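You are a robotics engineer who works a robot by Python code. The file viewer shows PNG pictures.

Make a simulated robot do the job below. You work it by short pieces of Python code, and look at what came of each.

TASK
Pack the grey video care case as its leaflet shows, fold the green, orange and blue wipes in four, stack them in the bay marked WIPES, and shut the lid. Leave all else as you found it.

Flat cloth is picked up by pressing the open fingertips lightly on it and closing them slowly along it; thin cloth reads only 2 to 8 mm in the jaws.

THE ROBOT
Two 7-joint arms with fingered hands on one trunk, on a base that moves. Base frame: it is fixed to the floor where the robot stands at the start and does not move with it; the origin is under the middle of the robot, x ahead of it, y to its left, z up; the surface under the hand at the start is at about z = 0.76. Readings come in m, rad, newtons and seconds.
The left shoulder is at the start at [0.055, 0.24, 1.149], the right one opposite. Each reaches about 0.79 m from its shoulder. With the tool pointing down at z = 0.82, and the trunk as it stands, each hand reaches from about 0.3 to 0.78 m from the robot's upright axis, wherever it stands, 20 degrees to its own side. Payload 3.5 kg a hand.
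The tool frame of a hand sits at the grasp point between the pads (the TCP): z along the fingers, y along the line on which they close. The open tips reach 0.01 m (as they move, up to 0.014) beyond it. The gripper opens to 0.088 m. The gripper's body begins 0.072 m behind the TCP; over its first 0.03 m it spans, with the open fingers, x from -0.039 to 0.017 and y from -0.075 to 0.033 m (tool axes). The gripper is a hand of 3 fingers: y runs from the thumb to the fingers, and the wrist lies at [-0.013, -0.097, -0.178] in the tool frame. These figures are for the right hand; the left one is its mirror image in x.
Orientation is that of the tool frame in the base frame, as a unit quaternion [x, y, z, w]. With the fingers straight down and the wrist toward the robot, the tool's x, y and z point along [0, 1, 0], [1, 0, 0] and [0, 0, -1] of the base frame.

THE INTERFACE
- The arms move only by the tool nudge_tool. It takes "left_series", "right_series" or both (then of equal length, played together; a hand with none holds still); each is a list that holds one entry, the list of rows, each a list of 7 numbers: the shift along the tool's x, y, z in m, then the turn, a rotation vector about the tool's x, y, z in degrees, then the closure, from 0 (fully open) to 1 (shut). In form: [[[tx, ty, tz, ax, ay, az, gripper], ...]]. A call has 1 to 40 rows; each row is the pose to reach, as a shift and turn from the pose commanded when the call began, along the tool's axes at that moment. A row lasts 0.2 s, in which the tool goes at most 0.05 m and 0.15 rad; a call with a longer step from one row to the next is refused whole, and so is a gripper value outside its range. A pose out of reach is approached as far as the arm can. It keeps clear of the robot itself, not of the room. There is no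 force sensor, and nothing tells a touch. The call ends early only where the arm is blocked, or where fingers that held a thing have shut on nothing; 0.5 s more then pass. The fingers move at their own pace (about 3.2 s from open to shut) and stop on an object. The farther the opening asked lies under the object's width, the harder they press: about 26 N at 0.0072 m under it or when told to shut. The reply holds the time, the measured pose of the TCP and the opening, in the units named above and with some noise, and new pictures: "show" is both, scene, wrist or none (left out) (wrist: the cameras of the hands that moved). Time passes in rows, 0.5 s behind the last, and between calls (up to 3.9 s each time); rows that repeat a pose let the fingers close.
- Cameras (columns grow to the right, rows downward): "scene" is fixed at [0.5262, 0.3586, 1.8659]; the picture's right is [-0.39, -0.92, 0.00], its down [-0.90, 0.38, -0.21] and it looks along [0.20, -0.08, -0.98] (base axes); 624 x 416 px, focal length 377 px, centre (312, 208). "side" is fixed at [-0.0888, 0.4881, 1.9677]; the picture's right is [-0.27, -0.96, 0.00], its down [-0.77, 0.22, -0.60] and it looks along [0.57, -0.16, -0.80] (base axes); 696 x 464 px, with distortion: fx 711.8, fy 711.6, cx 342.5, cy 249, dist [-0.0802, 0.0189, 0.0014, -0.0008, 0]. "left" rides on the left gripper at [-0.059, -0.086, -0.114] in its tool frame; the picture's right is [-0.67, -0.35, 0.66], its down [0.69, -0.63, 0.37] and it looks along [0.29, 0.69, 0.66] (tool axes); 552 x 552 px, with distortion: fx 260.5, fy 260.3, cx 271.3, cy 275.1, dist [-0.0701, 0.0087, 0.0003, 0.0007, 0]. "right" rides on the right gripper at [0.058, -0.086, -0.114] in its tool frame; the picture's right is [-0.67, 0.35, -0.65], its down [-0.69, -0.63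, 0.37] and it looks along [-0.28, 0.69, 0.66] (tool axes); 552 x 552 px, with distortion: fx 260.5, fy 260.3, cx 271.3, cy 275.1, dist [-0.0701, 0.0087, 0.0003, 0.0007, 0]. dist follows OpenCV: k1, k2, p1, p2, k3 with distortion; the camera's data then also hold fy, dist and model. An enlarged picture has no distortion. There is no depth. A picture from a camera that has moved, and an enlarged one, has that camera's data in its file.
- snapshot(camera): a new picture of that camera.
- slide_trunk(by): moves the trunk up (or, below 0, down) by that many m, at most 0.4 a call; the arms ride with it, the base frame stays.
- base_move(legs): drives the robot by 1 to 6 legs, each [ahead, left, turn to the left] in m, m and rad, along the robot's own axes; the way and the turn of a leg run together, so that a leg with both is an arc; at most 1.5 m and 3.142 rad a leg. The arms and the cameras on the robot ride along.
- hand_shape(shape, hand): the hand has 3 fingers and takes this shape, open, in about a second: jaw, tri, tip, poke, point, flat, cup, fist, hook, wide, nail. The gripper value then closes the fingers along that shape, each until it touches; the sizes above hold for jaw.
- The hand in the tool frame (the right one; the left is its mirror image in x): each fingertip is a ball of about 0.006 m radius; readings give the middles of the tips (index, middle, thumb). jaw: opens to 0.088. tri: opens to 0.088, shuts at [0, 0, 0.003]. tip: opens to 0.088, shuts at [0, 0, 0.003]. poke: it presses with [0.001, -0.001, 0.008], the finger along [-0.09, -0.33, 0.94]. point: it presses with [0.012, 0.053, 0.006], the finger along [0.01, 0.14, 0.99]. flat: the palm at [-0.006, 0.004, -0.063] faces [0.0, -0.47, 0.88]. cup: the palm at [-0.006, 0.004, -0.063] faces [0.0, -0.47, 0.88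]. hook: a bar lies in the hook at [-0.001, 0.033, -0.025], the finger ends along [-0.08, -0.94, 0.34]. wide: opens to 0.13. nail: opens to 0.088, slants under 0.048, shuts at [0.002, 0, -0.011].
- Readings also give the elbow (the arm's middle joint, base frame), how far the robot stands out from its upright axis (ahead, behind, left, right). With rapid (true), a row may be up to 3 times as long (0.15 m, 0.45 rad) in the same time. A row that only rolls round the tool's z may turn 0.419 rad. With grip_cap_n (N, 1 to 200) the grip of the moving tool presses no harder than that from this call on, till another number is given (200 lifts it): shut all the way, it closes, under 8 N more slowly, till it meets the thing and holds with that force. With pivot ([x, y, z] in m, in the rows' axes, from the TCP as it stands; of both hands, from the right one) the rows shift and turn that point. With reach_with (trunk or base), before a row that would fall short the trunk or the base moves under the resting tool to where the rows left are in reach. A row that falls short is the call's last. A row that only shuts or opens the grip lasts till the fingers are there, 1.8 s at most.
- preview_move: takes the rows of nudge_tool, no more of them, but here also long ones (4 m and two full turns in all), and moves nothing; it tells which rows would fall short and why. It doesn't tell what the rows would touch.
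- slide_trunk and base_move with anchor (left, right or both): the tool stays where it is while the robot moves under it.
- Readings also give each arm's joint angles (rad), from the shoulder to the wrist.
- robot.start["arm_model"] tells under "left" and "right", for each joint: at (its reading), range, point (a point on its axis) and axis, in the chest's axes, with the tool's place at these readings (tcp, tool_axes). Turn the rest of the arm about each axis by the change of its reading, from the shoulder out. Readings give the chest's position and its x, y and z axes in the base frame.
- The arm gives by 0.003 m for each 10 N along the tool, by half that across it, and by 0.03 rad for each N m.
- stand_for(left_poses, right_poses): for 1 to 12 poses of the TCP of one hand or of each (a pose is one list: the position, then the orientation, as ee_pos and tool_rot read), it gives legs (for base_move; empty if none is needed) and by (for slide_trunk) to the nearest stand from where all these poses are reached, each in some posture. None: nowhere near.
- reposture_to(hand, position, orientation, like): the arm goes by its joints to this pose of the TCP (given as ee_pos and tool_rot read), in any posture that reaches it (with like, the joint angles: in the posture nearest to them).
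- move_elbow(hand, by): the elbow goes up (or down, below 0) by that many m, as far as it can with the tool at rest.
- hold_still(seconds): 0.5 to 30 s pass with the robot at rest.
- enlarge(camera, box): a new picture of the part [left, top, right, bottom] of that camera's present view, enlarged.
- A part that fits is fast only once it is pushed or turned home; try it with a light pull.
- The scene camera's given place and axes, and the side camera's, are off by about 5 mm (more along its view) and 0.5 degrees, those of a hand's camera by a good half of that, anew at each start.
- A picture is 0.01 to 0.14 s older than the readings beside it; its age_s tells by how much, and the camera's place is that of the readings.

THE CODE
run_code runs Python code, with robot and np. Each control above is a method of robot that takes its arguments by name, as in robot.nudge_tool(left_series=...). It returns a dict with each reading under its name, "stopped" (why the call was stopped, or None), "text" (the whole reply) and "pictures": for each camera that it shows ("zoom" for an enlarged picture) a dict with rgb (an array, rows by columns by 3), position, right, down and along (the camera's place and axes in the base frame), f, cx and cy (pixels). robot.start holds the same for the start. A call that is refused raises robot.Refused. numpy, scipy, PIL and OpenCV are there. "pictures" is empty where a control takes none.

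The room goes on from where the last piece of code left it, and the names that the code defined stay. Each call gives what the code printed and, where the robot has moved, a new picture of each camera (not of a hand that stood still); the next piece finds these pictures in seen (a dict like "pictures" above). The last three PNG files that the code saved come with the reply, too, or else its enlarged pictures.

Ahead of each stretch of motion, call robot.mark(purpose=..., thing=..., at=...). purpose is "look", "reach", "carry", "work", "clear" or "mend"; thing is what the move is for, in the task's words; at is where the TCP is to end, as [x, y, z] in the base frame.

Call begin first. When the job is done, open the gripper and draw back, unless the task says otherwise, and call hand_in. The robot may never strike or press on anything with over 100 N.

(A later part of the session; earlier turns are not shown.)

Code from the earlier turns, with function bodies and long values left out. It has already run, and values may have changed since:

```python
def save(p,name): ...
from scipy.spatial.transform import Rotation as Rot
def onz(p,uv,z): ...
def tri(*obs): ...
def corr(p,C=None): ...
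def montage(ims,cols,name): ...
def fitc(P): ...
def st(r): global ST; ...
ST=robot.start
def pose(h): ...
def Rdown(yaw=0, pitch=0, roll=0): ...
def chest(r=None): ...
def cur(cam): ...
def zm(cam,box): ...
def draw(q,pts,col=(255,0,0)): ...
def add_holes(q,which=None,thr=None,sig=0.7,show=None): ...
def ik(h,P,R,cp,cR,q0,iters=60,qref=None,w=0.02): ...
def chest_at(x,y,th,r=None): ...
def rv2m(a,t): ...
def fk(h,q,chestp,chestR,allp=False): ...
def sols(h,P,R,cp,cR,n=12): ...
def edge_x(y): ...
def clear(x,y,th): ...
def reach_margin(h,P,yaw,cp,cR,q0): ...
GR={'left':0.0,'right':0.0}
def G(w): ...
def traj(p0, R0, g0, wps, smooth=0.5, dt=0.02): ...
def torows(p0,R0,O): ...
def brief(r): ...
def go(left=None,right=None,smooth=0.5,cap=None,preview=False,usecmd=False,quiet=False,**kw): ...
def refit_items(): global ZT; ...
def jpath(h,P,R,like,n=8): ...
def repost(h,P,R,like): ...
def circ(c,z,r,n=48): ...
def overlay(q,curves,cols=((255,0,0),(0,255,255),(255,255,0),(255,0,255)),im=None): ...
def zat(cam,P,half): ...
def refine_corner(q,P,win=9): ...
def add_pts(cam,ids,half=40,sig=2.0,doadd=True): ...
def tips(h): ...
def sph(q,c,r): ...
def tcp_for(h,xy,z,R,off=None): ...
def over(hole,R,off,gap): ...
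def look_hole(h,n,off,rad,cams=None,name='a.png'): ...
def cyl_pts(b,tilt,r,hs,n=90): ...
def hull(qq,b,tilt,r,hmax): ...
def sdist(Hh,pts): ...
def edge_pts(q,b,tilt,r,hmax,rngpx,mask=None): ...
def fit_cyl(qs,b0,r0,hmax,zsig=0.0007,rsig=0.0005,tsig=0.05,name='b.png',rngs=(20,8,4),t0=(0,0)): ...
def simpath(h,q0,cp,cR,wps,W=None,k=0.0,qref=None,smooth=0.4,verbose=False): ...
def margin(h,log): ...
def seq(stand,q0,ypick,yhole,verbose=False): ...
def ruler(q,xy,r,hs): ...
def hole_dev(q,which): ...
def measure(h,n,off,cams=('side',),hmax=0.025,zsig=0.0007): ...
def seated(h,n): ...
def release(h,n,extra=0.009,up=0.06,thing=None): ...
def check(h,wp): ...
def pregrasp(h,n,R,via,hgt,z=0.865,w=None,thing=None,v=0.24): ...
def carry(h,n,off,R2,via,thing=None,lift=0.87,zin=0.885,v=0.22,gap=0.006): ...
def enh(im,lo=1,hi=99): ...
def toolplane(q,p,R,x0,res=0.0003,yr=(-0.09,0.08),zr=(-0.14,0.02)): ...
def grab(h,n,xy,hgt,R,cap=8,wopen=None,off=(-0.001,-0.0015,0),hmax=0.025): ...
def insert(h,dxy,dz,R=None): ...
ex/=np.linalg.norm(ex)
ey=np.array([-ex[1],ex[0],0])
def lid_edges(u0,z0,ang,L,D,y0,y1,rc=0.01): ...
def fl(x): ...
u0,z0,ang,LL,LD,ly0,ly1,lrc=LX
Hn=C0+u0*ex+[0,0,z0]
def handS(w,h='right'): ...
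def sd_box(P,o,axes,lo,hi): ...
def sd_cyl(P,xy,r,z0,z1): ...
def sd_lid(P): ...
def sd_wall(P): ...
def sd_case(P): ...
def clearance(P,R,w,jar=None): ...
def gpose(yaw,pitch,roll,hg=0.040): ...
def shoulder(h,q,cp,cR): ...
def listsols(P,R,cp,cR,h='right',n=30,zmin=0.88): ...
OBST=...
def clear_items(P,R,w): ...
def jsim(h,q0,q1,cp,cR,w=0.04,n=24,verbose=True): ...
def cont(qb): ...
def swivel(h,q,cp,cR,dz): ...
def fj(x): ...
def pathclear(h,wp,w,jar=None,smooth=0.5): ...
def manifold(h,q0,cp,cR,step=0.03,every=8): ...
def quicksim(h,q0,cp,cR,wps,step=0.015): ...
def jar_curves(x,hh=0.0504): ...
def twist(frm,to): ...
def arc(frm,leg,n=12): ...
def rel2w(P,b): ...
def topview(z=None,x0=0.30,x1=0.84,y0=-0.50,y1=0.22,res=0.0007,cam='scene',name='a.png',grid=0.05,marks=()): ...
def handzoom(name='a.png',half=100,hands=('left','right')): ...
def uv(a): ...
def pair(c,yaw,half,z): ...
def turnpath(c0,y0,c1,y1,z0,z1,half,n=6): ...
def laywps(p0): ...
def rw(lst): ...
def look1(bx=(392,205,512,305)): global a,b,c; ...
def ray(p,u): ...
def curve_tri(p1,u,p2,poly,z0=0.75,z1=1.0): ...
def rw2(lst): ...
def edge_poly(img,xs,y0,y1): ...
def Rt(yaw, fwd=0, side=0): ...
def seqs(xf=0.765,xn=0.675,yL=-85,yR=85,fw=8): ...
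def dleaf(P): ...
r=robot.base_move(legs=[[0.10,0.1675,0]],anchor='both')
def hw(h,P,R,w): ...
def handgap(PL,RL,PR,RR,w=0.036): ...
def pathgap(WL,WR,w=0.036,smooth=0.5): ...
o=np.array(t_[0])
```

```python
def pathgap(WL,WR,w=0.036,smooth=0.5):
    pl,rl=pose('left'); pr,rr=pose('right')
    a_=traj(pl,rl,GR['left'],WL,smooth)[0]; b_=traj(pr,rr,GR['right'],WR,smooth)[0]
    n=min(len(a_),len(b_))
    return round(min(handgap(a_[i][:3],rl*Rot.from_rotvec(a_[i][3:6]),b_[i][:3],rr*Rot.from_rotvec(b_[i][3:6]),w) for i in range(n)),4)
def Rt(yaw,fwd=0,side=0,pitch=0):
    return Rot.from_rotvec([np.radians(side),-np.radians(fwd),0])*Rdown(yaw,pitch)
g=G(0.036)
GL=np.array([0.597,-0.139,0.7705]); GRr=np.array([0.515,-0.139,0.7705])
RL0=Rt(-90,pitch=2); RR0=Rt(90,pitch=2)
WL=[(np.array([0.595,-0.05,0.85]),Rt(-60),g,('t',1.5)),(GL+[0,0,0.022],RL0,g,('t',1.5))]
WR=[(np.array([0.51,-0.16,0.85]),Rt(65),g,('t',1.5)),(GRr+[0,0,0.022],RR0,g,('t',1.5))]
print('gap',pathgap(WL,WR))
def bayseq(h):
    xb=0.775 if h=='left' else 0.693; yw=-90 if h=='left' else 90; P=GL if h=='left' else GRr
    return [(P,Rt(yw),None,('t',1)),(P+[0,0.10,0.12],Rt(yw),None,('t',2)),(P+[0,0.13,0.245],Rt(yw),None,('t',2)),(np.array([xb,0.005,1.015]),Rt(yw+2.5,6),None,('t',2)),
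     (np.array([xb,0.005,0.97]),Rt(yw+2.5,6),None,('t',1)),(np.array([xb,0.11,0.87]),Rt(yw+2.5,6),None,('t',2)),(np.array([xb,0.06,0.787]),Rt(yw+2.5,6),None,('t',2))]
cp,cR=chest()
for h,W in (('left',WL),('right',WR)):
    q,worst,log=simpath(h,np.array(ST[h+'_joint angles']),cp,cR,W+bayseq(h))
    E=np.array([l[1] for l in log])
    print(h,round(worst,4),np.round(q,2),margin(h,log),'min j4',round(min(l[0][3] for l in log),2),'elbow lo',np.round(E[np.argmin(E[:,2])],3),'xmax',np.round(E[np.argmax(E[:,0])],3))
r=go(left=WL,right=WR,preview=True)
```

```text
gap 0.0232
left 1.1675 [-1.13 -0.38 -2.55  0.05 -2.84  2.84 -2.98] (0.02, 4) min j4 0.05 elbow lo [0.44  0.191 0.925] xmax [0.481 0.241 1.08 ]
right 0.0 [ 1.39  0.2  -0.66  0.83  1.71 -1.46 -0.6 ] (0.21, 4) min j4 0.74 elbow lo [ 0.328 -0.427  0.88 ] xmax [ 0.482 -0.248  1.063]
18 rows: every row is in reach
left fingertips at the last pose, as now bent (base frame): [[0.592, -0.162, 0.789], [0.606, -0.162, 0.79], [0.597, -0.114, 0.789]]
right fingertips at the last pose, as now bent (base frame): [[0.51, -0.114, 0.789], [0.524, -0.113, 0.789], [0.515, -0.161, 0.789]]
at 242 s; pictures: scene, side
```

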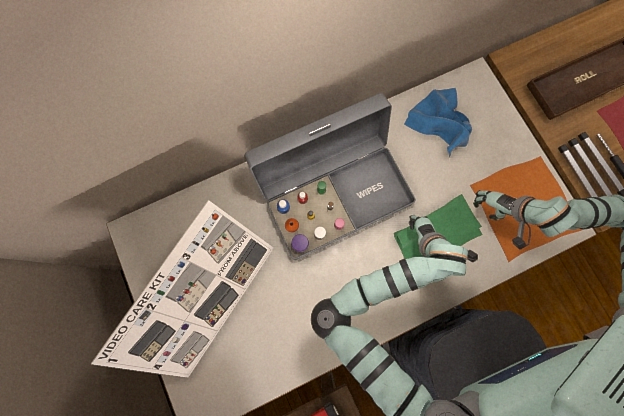

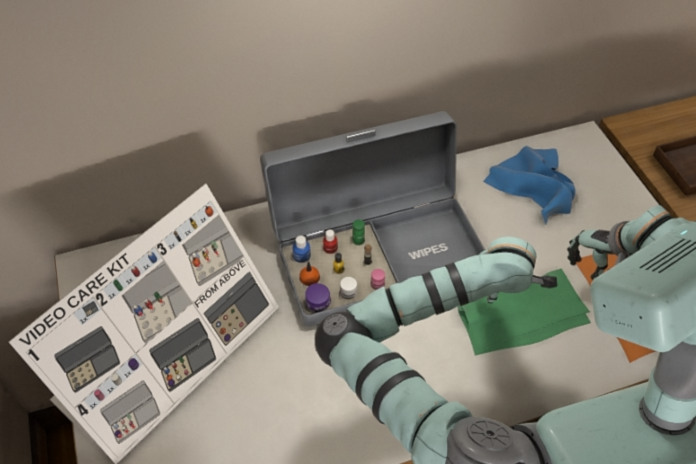

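```python
def bayseq(h,dy=0,fw=6,xf=0.775):
    xb=xf if h=='left' else xf-0.082; yw=-90 if h=='left' else 90; P=GL if h=='left' else GRr
    y2=yw+2.5+(dy if h=='left' else 0)
    return [(P,Rt(yw),None,('t',1)),(P+[0,0.10,0.12],Rt(yw),None,('t',2)),(P+[0,0.13,0.23],Rt(yw),None,('t',2)),(np.array([xb,0.01,1.012]),Rt(y2,fw),None,('t',2)),
     (np.array([xb,0.01,0.97]),Rt(y2,fw),None,('t',1)),(np.array([xb-0.004,0.11,0.87]),Rt(y2,fw),None,('t',2)),(np.array([xb-0.002,0.06,0.787]),Rt(y2,fw),None,('t',2))]
for dy,fw,xf in ((0,10,0.772),(8,8,0.772),(8,10,0.772),(0,14,0.772),(12,10,0.772),(8,12,0.772)):
    h='left'
    q,worst,log=simpath(h,np.array(ST[h+'_joint angles']),cp,cR,WL+bayseq(h,dy,fw,xf))
    E=np.array([l[1] for l in log])
    print(dy,fw,round(worst,4),np.round(q,2),margin(h,log),'min j4',round(min(l[0][3] for l in log),2),'elbow lo',np.round(E[np.argmin(E[:,2])],3))
print(clear(0.07,0,0), clear(0.085,0,0))
```

```text
0 10 0.0029 [ 1.48  0.33 -0.62  0.47  1.87 -1.41 -0.99] (0.02, 4) min j4 0.05 elbow lo [0.44  0.191 0.925]
8 8 0.0 [ 1.42  0.36 -0.62  0.61  1.79 -1.36 -0.79] (0.4, 4) min j4 0.45 elbow lo [0.44  0.191 0.925]
8 10 0.0 [ 1.39  0.38 -0.61  0.69  1.75 -1.33 -0.78] (0.4, 4) min j4 0.58 elbow lo [0.44  0.191 0.925]
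0 14 0.0 [ 1.39  0.37 -0.58  0.67  1.76 -1.37 -0.93] (0.4, 4) min j4 0.56 elbow lo [0.44  0.191 0.925]
12 10 0.0 [ 1.36  0.4  -0.62  0.77  1.7  -1.28 -0.68] (0.4, 4) min j4 0.68 elbow lo [0.44  0.191 0.925]
8 12 0.0 [ 1.35  0.39 -0.6   0.76  1.71 -1.3  -0.76] (0.4, 4) min j4 0.67 elbow lo [0.44  0.191 0.925]
0.028683967853594783 0.013683967853594825
at 242 s; pictures: none, as the robot has not moved
```

```python
RL0=Rt(-86,4,pitch=2); RR0=Rt(90,4,pitch=2)
WL=[(np.array([0.595,-0.05,0.85]),Rt(-58),g,('t',1.4)),(GL+[0,0,0.022],RL0,g,('t',1.4))]
WR=[(np.array([0.51,-0.16,0.85]),Rt(65),g,('t',1.4)),(GRr+[0,0,0.022],RR0,g,('t',1.4))]
print(pathgap(WL,WR))
robot.mark(purpose='reach',thing='green wipe',at=[float(v) for v in GL])
r=go(left=WL,right=WR)
def tipmarks(h,z,name):
    q=zat(h,pose(h)[0]*[1,1,0]+[0,0,z],110); p=corr(q)
    T=tips(h); cur_=[circ(np.array([t[0],t[1],z]),0.006) for t in T]
    return overlay(q,cur_)
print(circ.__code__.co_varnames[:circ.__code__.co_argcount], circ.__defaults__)
try:
    montage([tipmarks('left',0.766,'a'),tipmarks('right',0.766,'b')],2,'a.png')
except Exception as e: print(repr(e))
```

```text
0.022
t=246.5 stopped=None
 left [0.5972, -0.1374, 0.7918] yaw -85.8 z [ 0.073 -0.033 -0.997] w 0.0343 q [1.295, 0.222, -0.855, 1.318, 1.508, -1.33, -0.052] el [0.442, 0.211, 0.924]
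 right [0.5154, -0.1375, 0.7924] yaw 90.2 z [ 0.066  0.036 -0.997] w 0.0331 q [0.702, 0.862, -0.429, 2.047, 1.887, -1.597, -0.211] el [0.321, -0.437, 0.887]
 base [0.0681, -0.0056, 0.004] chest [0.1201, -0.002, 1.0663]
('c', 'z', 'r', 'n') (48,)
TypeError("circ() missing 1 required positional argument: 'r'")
at 246 s; pictures: scene, right, left, side, 572_zoom.png
```

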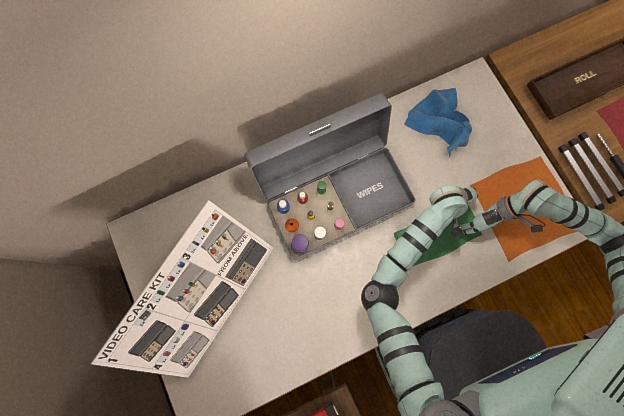

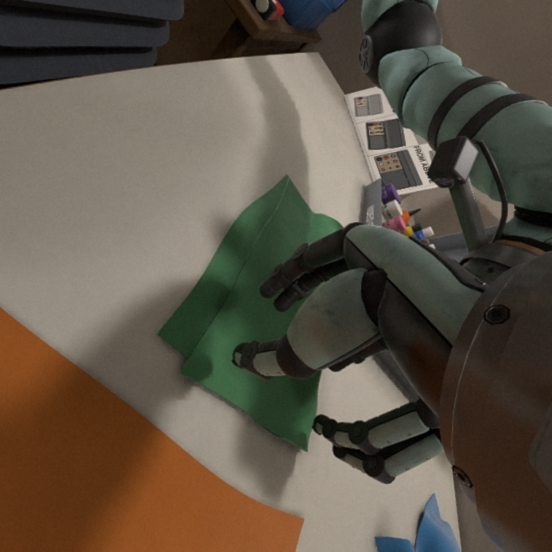

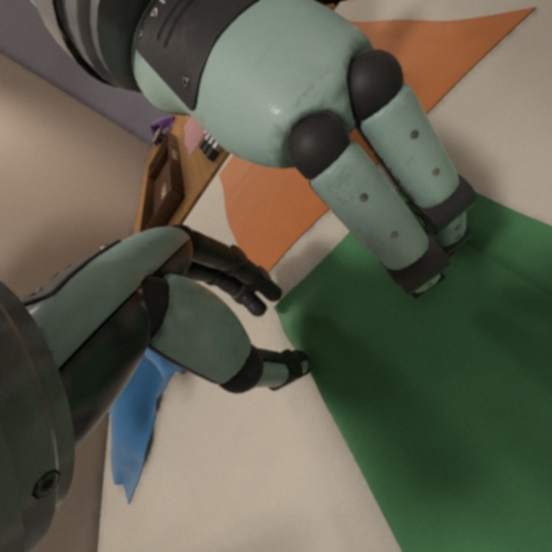

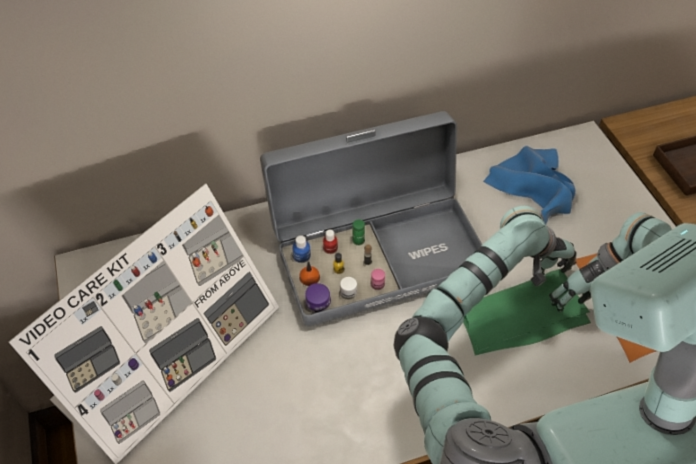

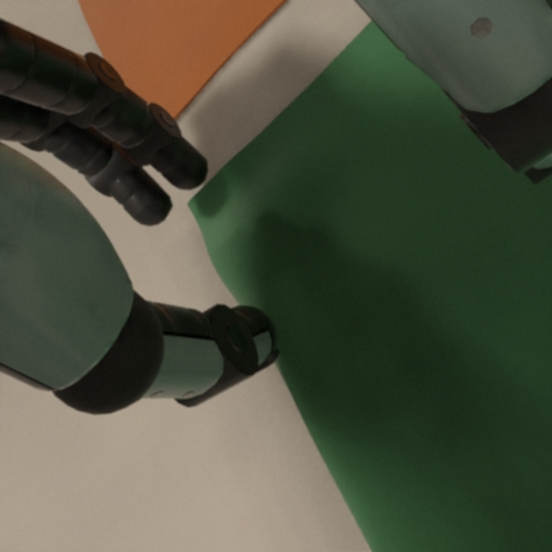

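```python
def tipmarks(h,z,half=110):
    q=zat(h,pose(h)[0]*[1,1,0]+[0,0,z],half)
    T=tips(h); cur_=[circ(np.array([t[0],t[1]]),z,0.005) for t in T]
    return overlay(q,cur_)
ims=[tipmarks('left',0.766),tipmarks('right',0.766)]
print(type(ims[0]))
montage(ims,2,'a.png')
```

```text
<class 'numpy.ndarray'>
at 246 s; pictures: a.png
```

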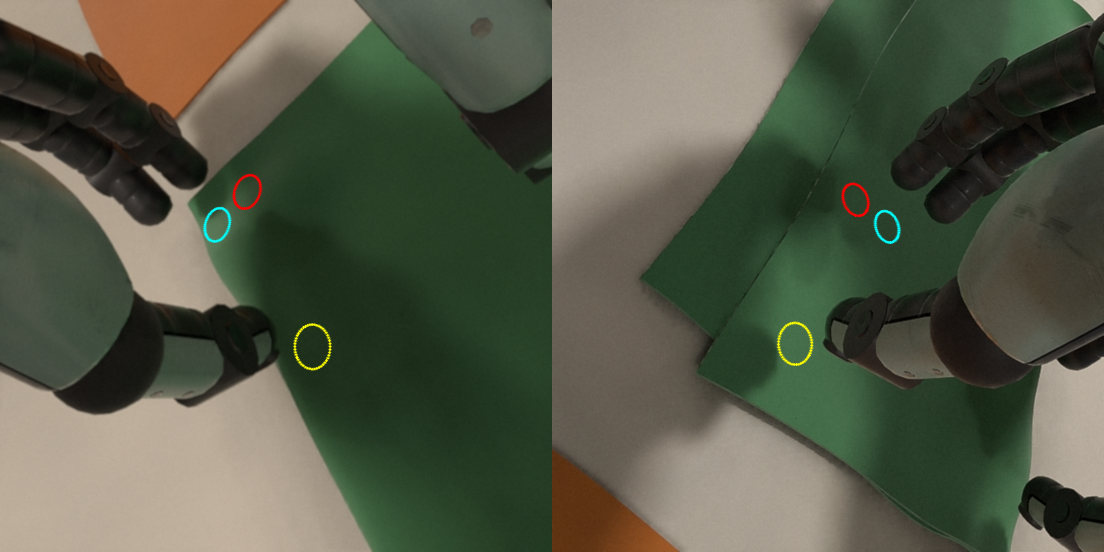

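```python
GL=np.array([0.5945,-0.140,0.7705]); GRr=np.array([0.514,-0.140,0.7705])
WL=[(GL,RL0,g,('t',0.9))]; WR=[(GRr,RR0,g,('t',0.9))]
r=go(left=WL,right=WR,usecmd=True,smooth=0.3)
print(np.round(tips('left'),4),np.round(tips('right'),4))
```

```text
t=248.1 stopped=None
 left [0.5943, -0.1383, 0.7719] yaw -86.0 z [ 0.073 -0.033 -0.997] w 0.0347 q [1.264, 0.206, -0.869, 1.295, 1.475, -1.293, -0.089] el [0.436, 0.21, 0.915]
 right [0.5134, -0.1385, 0.7719] yaw 90.2 z [ 0.068  0.034 -0.997] w 0.0339 q [0.654, 0.826, -0.426, 2.023, 1.841, -1.593, -0.26] el [0.311, -0.432, 0.874]
 base [0.0681, -0.0056, 0.004] chest [0.119, -0.0018, 1.0663]
[[ 0.5911 -0.1627  0.7685]
 [ 0.6049 -0.1612  0.7701]
 [ 0.5929 -0.1148  0.7696]] [[ 0.5085 -0.1156  0.7684]
 [ 0.5225 -0.114   0.7694]
 [ 0.5152 -0.1623  0.7682]]
at 248 s; pictures: scene, right, left, side
```

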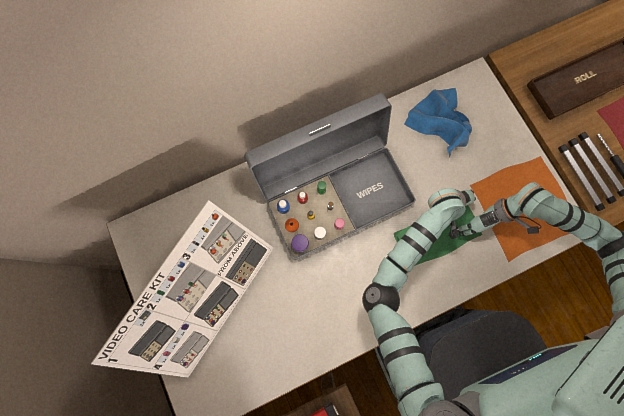

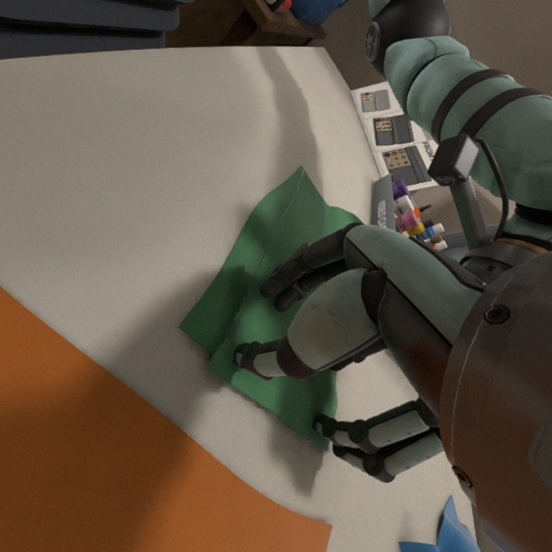

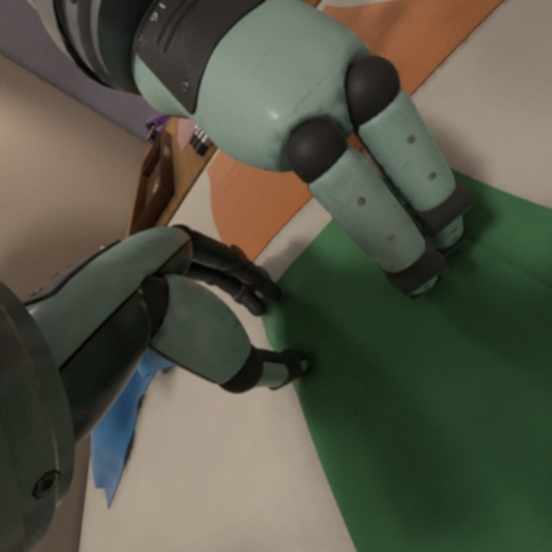

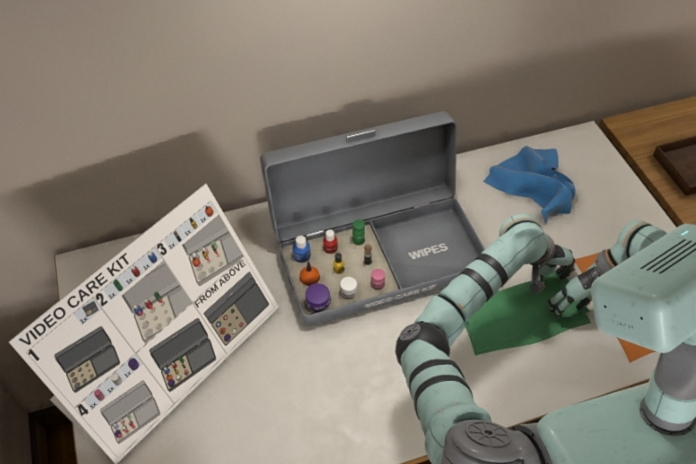

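```python
WL=[(None,None,1.0,('t',2.0)),(None,None,1.0,('t',0.6)),(GL+[0,0.003,0.012],RL0,1.0,('t',0.6)),(GL+[0,0.008,0.035],RL0,1.0,('t',0.6))]
WR=[(None,None,1.0,('t',2.0)),(None,None,1.0,('t',0.6)),(GRr+[0,0.003,0.012],RR0,1.0,('t',0.6)),(GRr+[0,0.008,0.035],RR0,1.0,('t',0.6))]
r=go(left=WL,right=WR,usecmd=True,smooth=0)
a=zm('right',[150,200,400,480]); b=zm('left',[200,170,500,420]); c=zm('side',[500,250,620,350])
montage([a['rgb'],b['rgb']],2,'a.png'); save(c,'c.png')
```

```text
t=252.6 stopped=None
 left [0.594, -0.1307, 0.8056] yaw -86.0 z [ 0.073 -0.033 -0.997] w 0.0043 q [1.304, 0.255, -0.852, 1.375, 1.531, -1.361, -0.009] el [0.445, 0.22, 0.929]
 right [0.5142, -0.1302, 0.8054] yaw 90.2 z [ 0.066  0.036 -0.997] w 0.0043 q [0.738, 0.866, -0.438, 2.066, 1.901, -1.611, -0.159] el [0.329, -0.435, 0.893]
 base [0.0681, -0.0056, 0.004] chest [0.1201, -0.002, 1.0661]
at 253 s; pictures: scene, right, left, side, a.png, c.png
```

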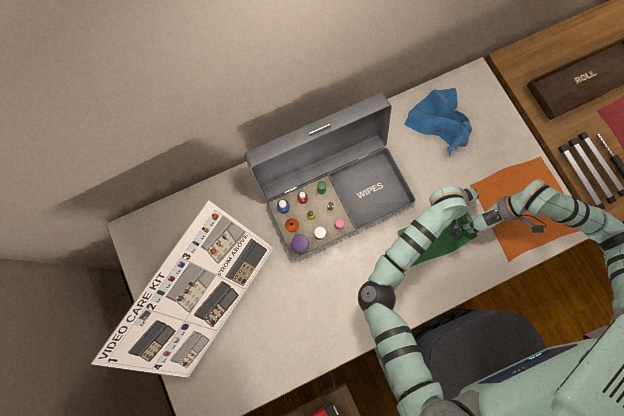

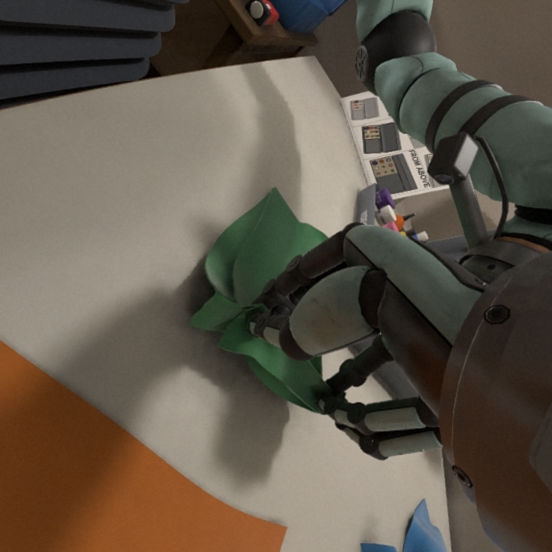

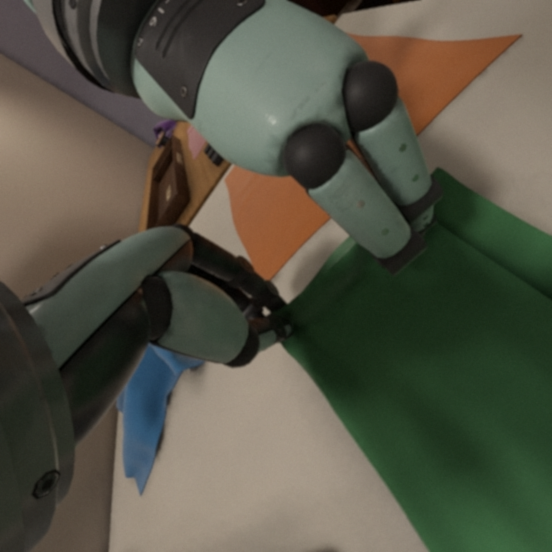

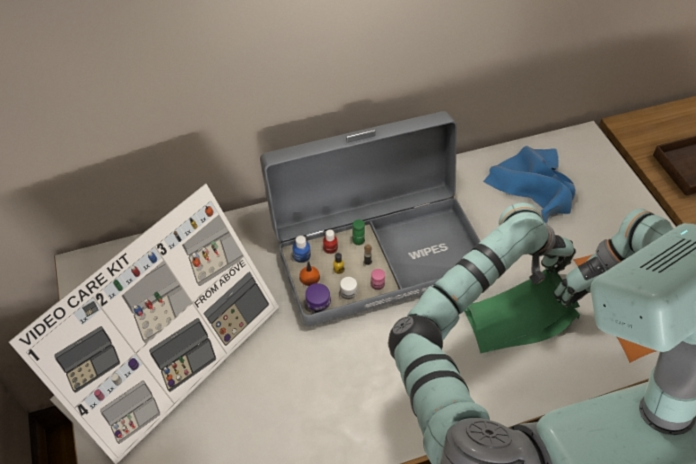

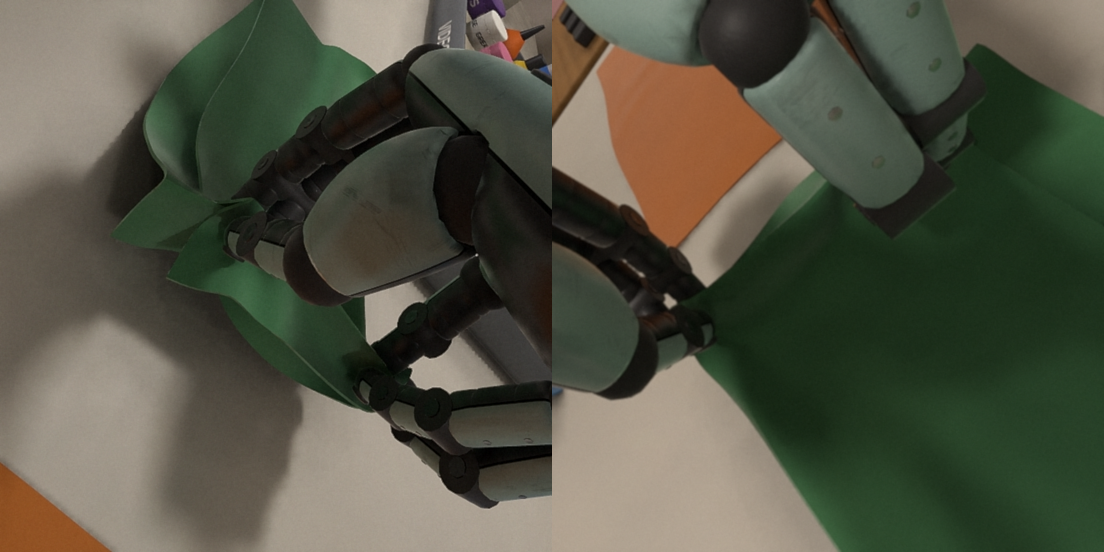

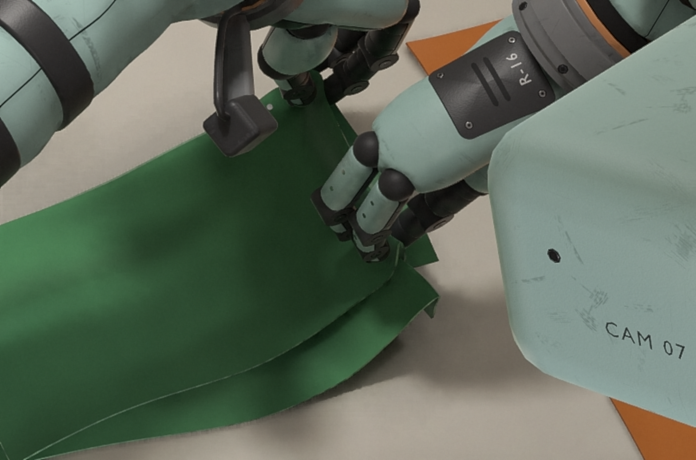

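```python
def fw_(lst,xl=None):
    # (x_far, y, z, tilt, dyawL, t); near hand 0.0805 nearer along the case's axis
    L=[];R=[]
    for xf,y,z,tl,dyw,rot,t in lst:
        e=uv(rot)
        c=np.array([xf,y,z])-0.04025*np.array([1,0,0])
        L.append((c+0.04025*e,Rt(-86+dyw+rot,tl,pitch=2),None,('t',t)))
        R.append((c-0.04025*e,Rt(90+rot,tl,pitch=2),None,('t',t)))
    return L,R
WL,WR=fw_([(0.596,-0.06,0.90,5,0,0,1.4),(0.61,0.005,1.02,6,1,1,1.6)])
check('left',WL); check('right',WR); print(pathgap(WL,WR,0.005))
robot.mark(purpose='carry',thing='green wipe',at=[0.772,0.01,0.97])
r=go(left=WL,right=WR,usecmd=True)
c=zat('side',np.array([0.57,0.0,0.9]),90); save(c,'c.png')
a=zat('scene',np.array([0.57,0.0,0.85]),50); save(a,'a.png')
```

```text
sim [ 1.56  0.7  -0.66  1.61  2.1  -1.71  0.19] err 0.0 (0.68, 2) elbow zmin 0.932
sim [ 1.52  0.7  -0.62  1.88  2.14 -1.76  0.36] err 0.0 (0.42, 4) elbow zmin 0.895
0.0194
t=257.3 stopped=None
 left [0.6096, 0.0074, 1.0197] yaw -84.1 z [ 0.108 -0.036 -0.994] w 0.0043 q [1.557, 0.698, -0.642, 1.627, 2.093, -1.723, 0.218] el [0.465, 0.325, 1.048]
 right [0.5296, 0.0054, 1.0193] yaw 91.4 z [ 0.102  0.033 -0.994] w 0.0035 q [1.525, 0.709, -0.62, 1.894, 2.149, -1.763, 0.374] el [0.464, -0.331, 1.041]
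 base [0.0681, -0.0056, 0.004] chest [0.1208, -0.001, 1.0658]
at 258 s; pictures: scene, right, left, side, c.png, a.png
```

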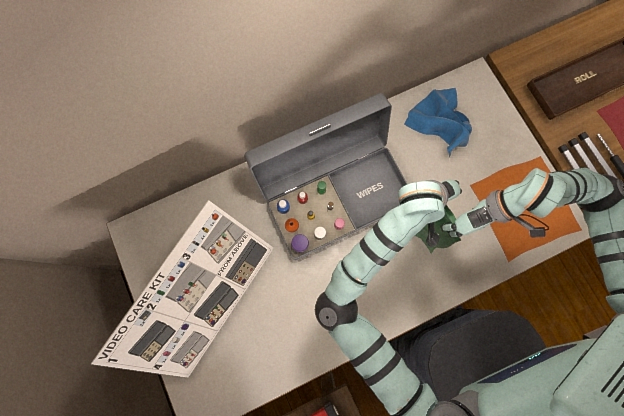

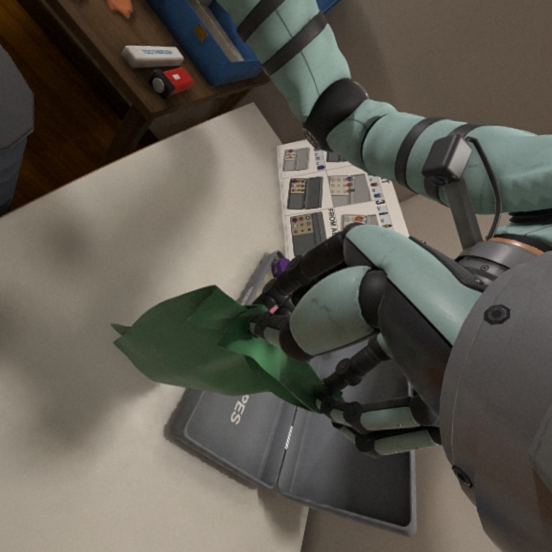

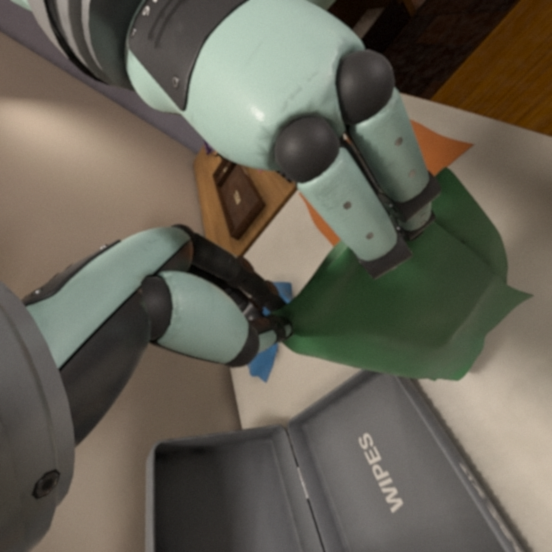

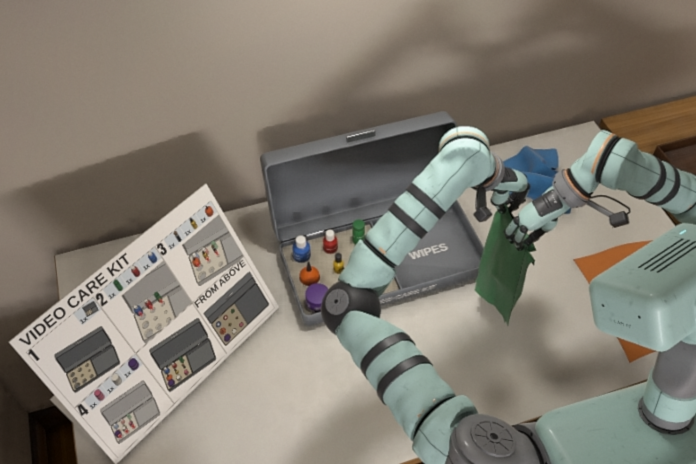

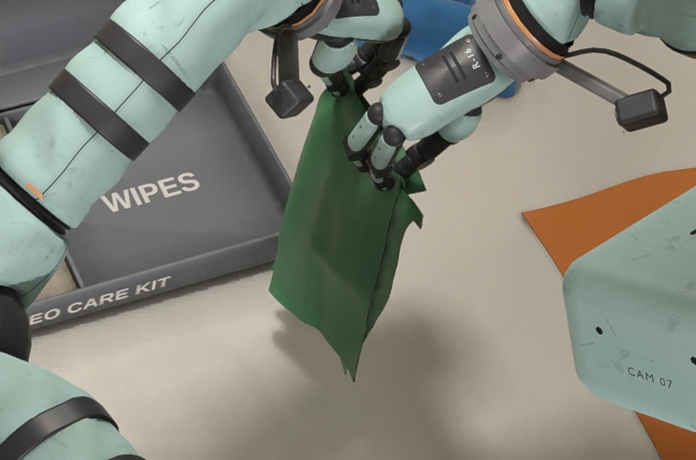

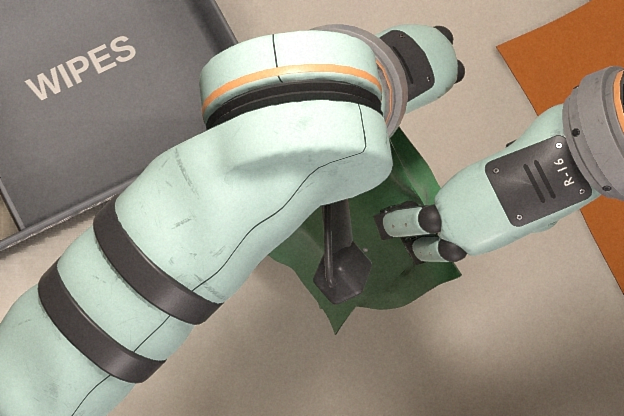

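```python
Cs=corr(c); As=corr(a)
lq=zm('left',[400,240,552,400]); rq=zm('right',[90,270,250,420]); montage([lq['rgb'],rq['rgb']],2,'b.png')
Lc=corr(cur('left')) if False else None
print('near corner',tri((Cs,(354,382)),(As,(336,336))))
L0=corr(seen['left']); R0_=corr(seen['right'])
print(L0.keys())
```

```text
near corner (array([0.4875, 0.015 , 0.8246]), [0.0001, 0.0001])
Traceback (most recent call last):
  File "code151", line 5, in <module>
    L0=corr(seen['left']); R0_=corr(seen['right'])
  File "code14", line 7, in corr
    c=(C or CORR)[p['cam']]; R=camR(p); q=dict(p)
                  ~^^^^^^^
KeyError: 'cam'
at 258 s; pictures: b.png
```

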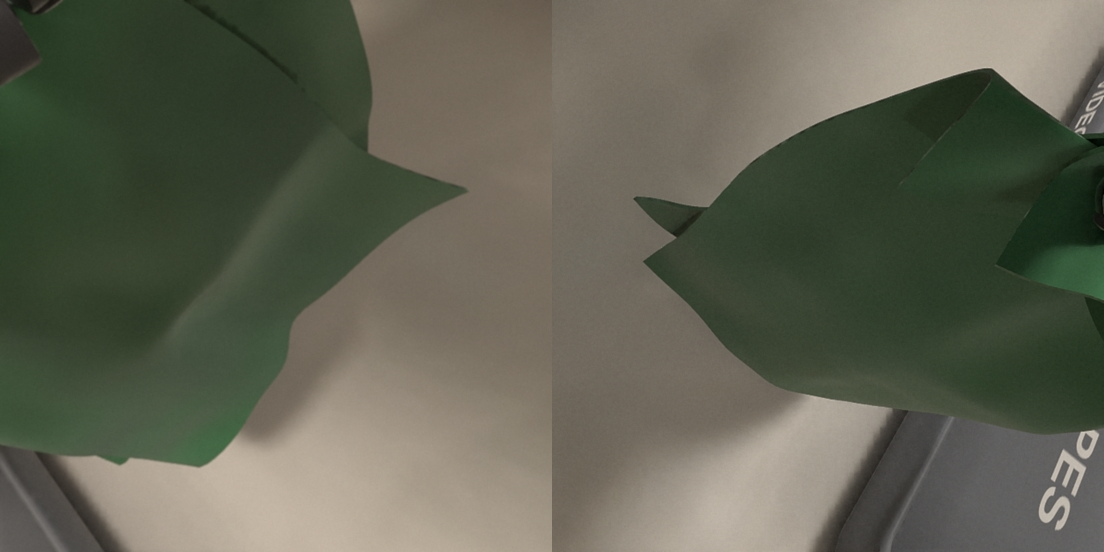

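```python
LQ=corr(lq); RQ=corr(rq)
print('near top-layer',tri((Cs,(354,382)),(LQ,(468,191))), tri((LQ,(468,191)),(RQ,(634-552,198))))
print('near bottom-layer',tri((Cs,(343,373)),(RQ,(643-552,262))))
print('far',tri((Cs,(270,291)),(LQ,(203,467))), tri((Cs,(270,291)),(LQ,(122,464))))
def bay(P):
    d=np.array(P)-Hn; return np.round([d@ex,d@ey],4)
sq=zat('scene',np.array([0.73,0.08,0.77]),45); save(sq,'a.png')
print(Hn,ex,ey,ly0,ly1)
```

```text
near top-layer (array([0.4893, 0.0135, 0.821 ]), [0.0, 0.0]) (array([0.4874, 0.0145, 0.822 ]), [0.0022, 0.0022])
near bottom-layer (array([0.5061, 0.0097, 0.8023]), [0.0021, 0.0021])
far (array([0.5856, 0.0399, 0.8136]), [0.0004, 0.0004]) (array([0.617 , 0.0195, 0.7601]), [0.001, 0.001])
[0.8229 0.1837 0.802 ] [ 0.999   0.0446 -0.    ] [-0.0446  0.999   0.    ] -0.20036639108682638 0.19710016931467522
at 258 s; pictures: a.png
```

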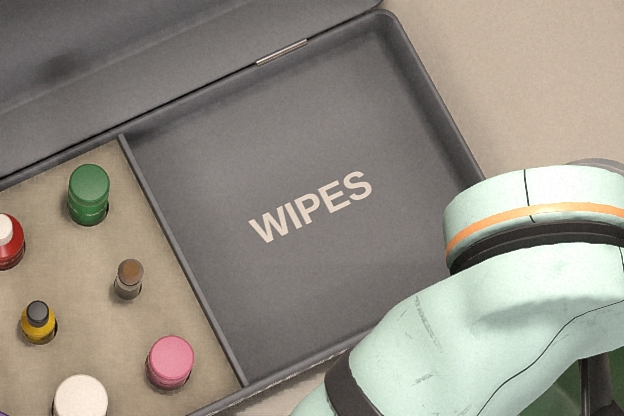

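```python
def fw_(lst):
    L=[];R=[]
    for xf,y,z,tl,dyw,rot,dzf,t in lst:
        e=uv(rot)*np.sqrt(0.0805**2-dzf**2)/2+[0,0,dzf/2]
        c=np.array([xf-0.04025,y,z])
        L.append((c+e,Rt(-86+dyw+rot,tl,pitch=2),None,('t',t)))
        R.append((c-e,Rt(90+rot,tl-1,pitch=2),None,('t',t)))
    return L,R
A1=[(0.70,-0.03,1.035,12,5,-1,0.003,1.2),(0.766,-0.06,1.02,18,10,-3,0.006,1.0),(0.768,-0.058,0.988,18,10,-3,0.006,0.6)]
A2=[(0.772,0.0,0.972,17,9,0,0.005,1.0),(0.776,0.05,0.93,16,8,2.5,0.004,0.9),(0.78,0.09,0.89,15,8,2.5,0.003,0.8),(0.782,0.12,0.868,14,8,2.5,0.002,0.7)]
A3=[(0.783,0.11,0.835,14,8,2.5,0.001,1),(0.785,0.055,0.79,14,8,2.5,0,1)]
WL,WR=fw_(A1+A2+A3)
cp,cR=chest()
for h,W in (('left',WL),('right',WR)):
    q,worst,log=simpath(h,np.array(ST[h+'_joint angles']),cp,cR,W)
    E=np.array([l[1] for l in log])
    print(h,round(worst,4),np.round(q,2),margin(h,log),'min j4',round(min(l[0][3] for l in log),2),'elbow lo',np.round(E[np.argmin(E[:,2])],3))
print([round(handgap(l[0],l[1],r_[0],r_[1],0.005),3) for l,r_ in zip(WL,WR)])
def clr_items(h,P,R,w):
    W_,ra=hw(h,P,R,w); out={}
    return W_,ra
print(list(OBST.items())[:3])
```

```text
left 0.0 [ 1.35  0.38 -0.57  0.75  1.67 -1.21 -0.78] (0.71, 2) min j4 0.75 elbow lo [0.459 0.257 0.958]
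right 0.0 [ 1.32  0.24 -0.61  0.97  1.6  -1.39 -0.65] (0.53, 2) min j4 0.84 elbow lo [ 0.452 -0.219  0.936]
[0.018, 0.015, 0.015, 0.016, 0.016, 0.017, 0.017, 0.016, 0.016]
[('orange', [(0.0195, 0.802), (0.012, 0.812), (0.006, 0.825), (0.003, 0.843)]), ('white', [(0.016, 0.818)]), ('yellow', [(0.01, 0.814), (0.007, 0.836)])]
at 258 s; pictures: none, as the robot has not moved
```

```python
WL,WR=fw_(A1)
r=go(left=WL,right=WR,usecmd=True)
def lookbay():
    global a,b,c
    c=zat('side',np.array([0.73,0.05,0.82]),85); save(c,'c.png')
    a=zat('scene',np.array([0.73,0.06,0.79]),48); save(a,'a.png')
lookbay()
```

```text
t=261.7 stopped=None
 left [0.7683, -0.0594, 0.9906] yaw -80.2 z [ 0.314 -0.034 -0.949] w 0.0043 q [1.731, 0.316, -0.632, 0.806, 1.7, -1.419, -0.386] el [0.479, 0.201, 1.066]
 right [0.688, -0.0547, 0.9843] yaw 87.8 z [ 0.29   0.033 -0.957] w 0.0035 q [1.421, 0.648, -0.496, 1.463, 1.92, -1.73, -0.178] el [0.46, -0.326, 1.009]
 base [0.0681, -0.0056, 0.004] chest [0.121, -0.0015, 1.0666]
at 262 s; pictures: scene, right, left, side, c.png, a.png
```

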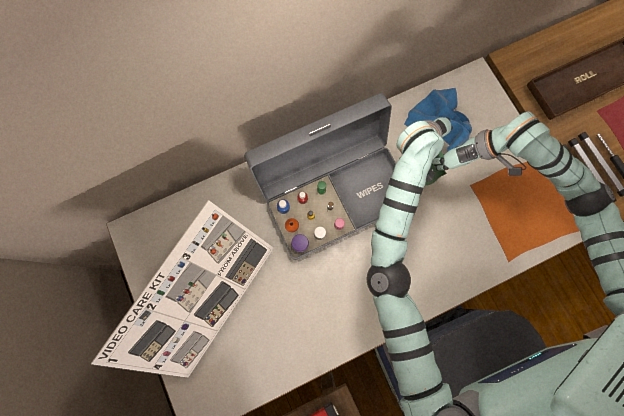

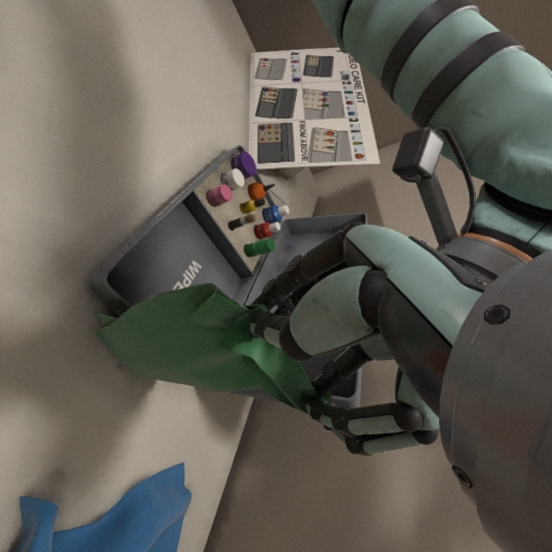

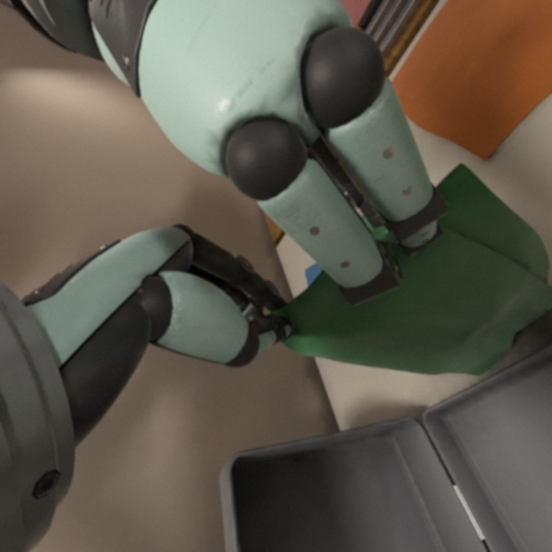

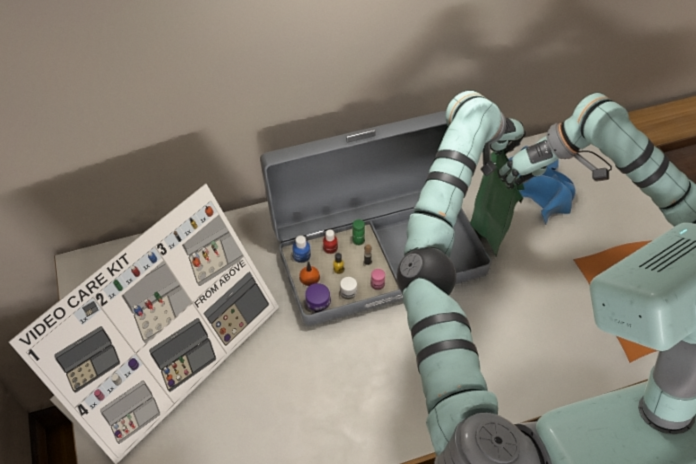

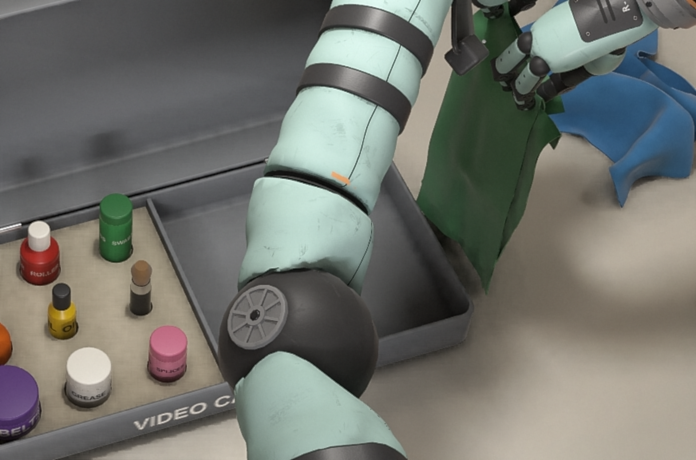

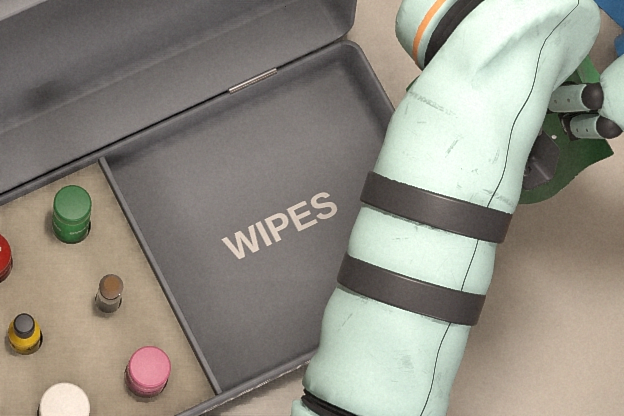

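```python
Cs=corr(c)
rq=zm('right',[70,270,220,420]); lq=zm('left',[420,260,552,400]); montage([lq['rgb'],rq['rgb']],2,'b.png')
RQ=corr(rq); LQ=corr(lq)
for z in (0.775,0.785,0.795): print(z,np.round(onz(Cs,(486,292),z),3),np.round(onz(Cs,(417,200),z),3))
```

```text
0.775 [ 0.675 -0.049  0.775] [ 0.775 -0.033  0.775]
0.785 [ 0.669 -0.045  0.785] [ 0.768 -0.028  0.785]
0.795 [ 0.662 -0.04   0.795] [ 0.761 -0.024  0.795]
at 262 s; pictures: b.png
```

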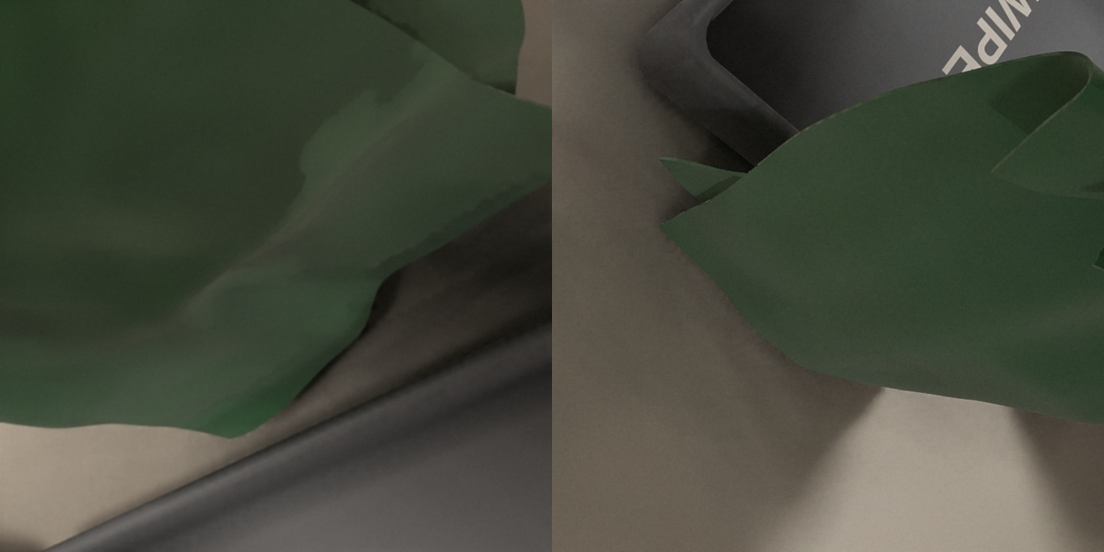

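```python
WL,WR=fw_([(0.772,0.0,0.972,17,9,0,0.005,1.0),(0.776,0.05,0.93,16,8,2.5,0.004,0.9),(0.78,0.09,0.89,15,8,2.5,0.003,0.9)])
robot.mark(purpose='work',thing='green wipe',at=[0.785,0.055,0.79])
r=go(left=WL,right=WR,usecmd=True)
lookbay()
```

```text
t=266.1 stopped=None
 left [0.7795, 0.0941, 0.8911] yaw -76.5 z [ 0.27  -0.032 -0.962] w 0.0043 q [1.391, 0.567, -0.538, 1.021, 1.761, -1.426, -0.525] el [0.46, 0.306, 0.99]
 right [0.6998, 0.0904, 0.8878] yaw 93.0 z [ 0.241  0.034 -0.97 ] w 0.0035 q [1.489, 0.237, -0.609, 1.037, 1.656, -1.52, -0.419] el [0.467, -0.201, 0.987]
 base [0.0681, -0.0056, 0.004] chest [0.1211, -0.0002, 1.0665]
at 266 s; pictures: scene, right, left, side, c.png, a.png
```

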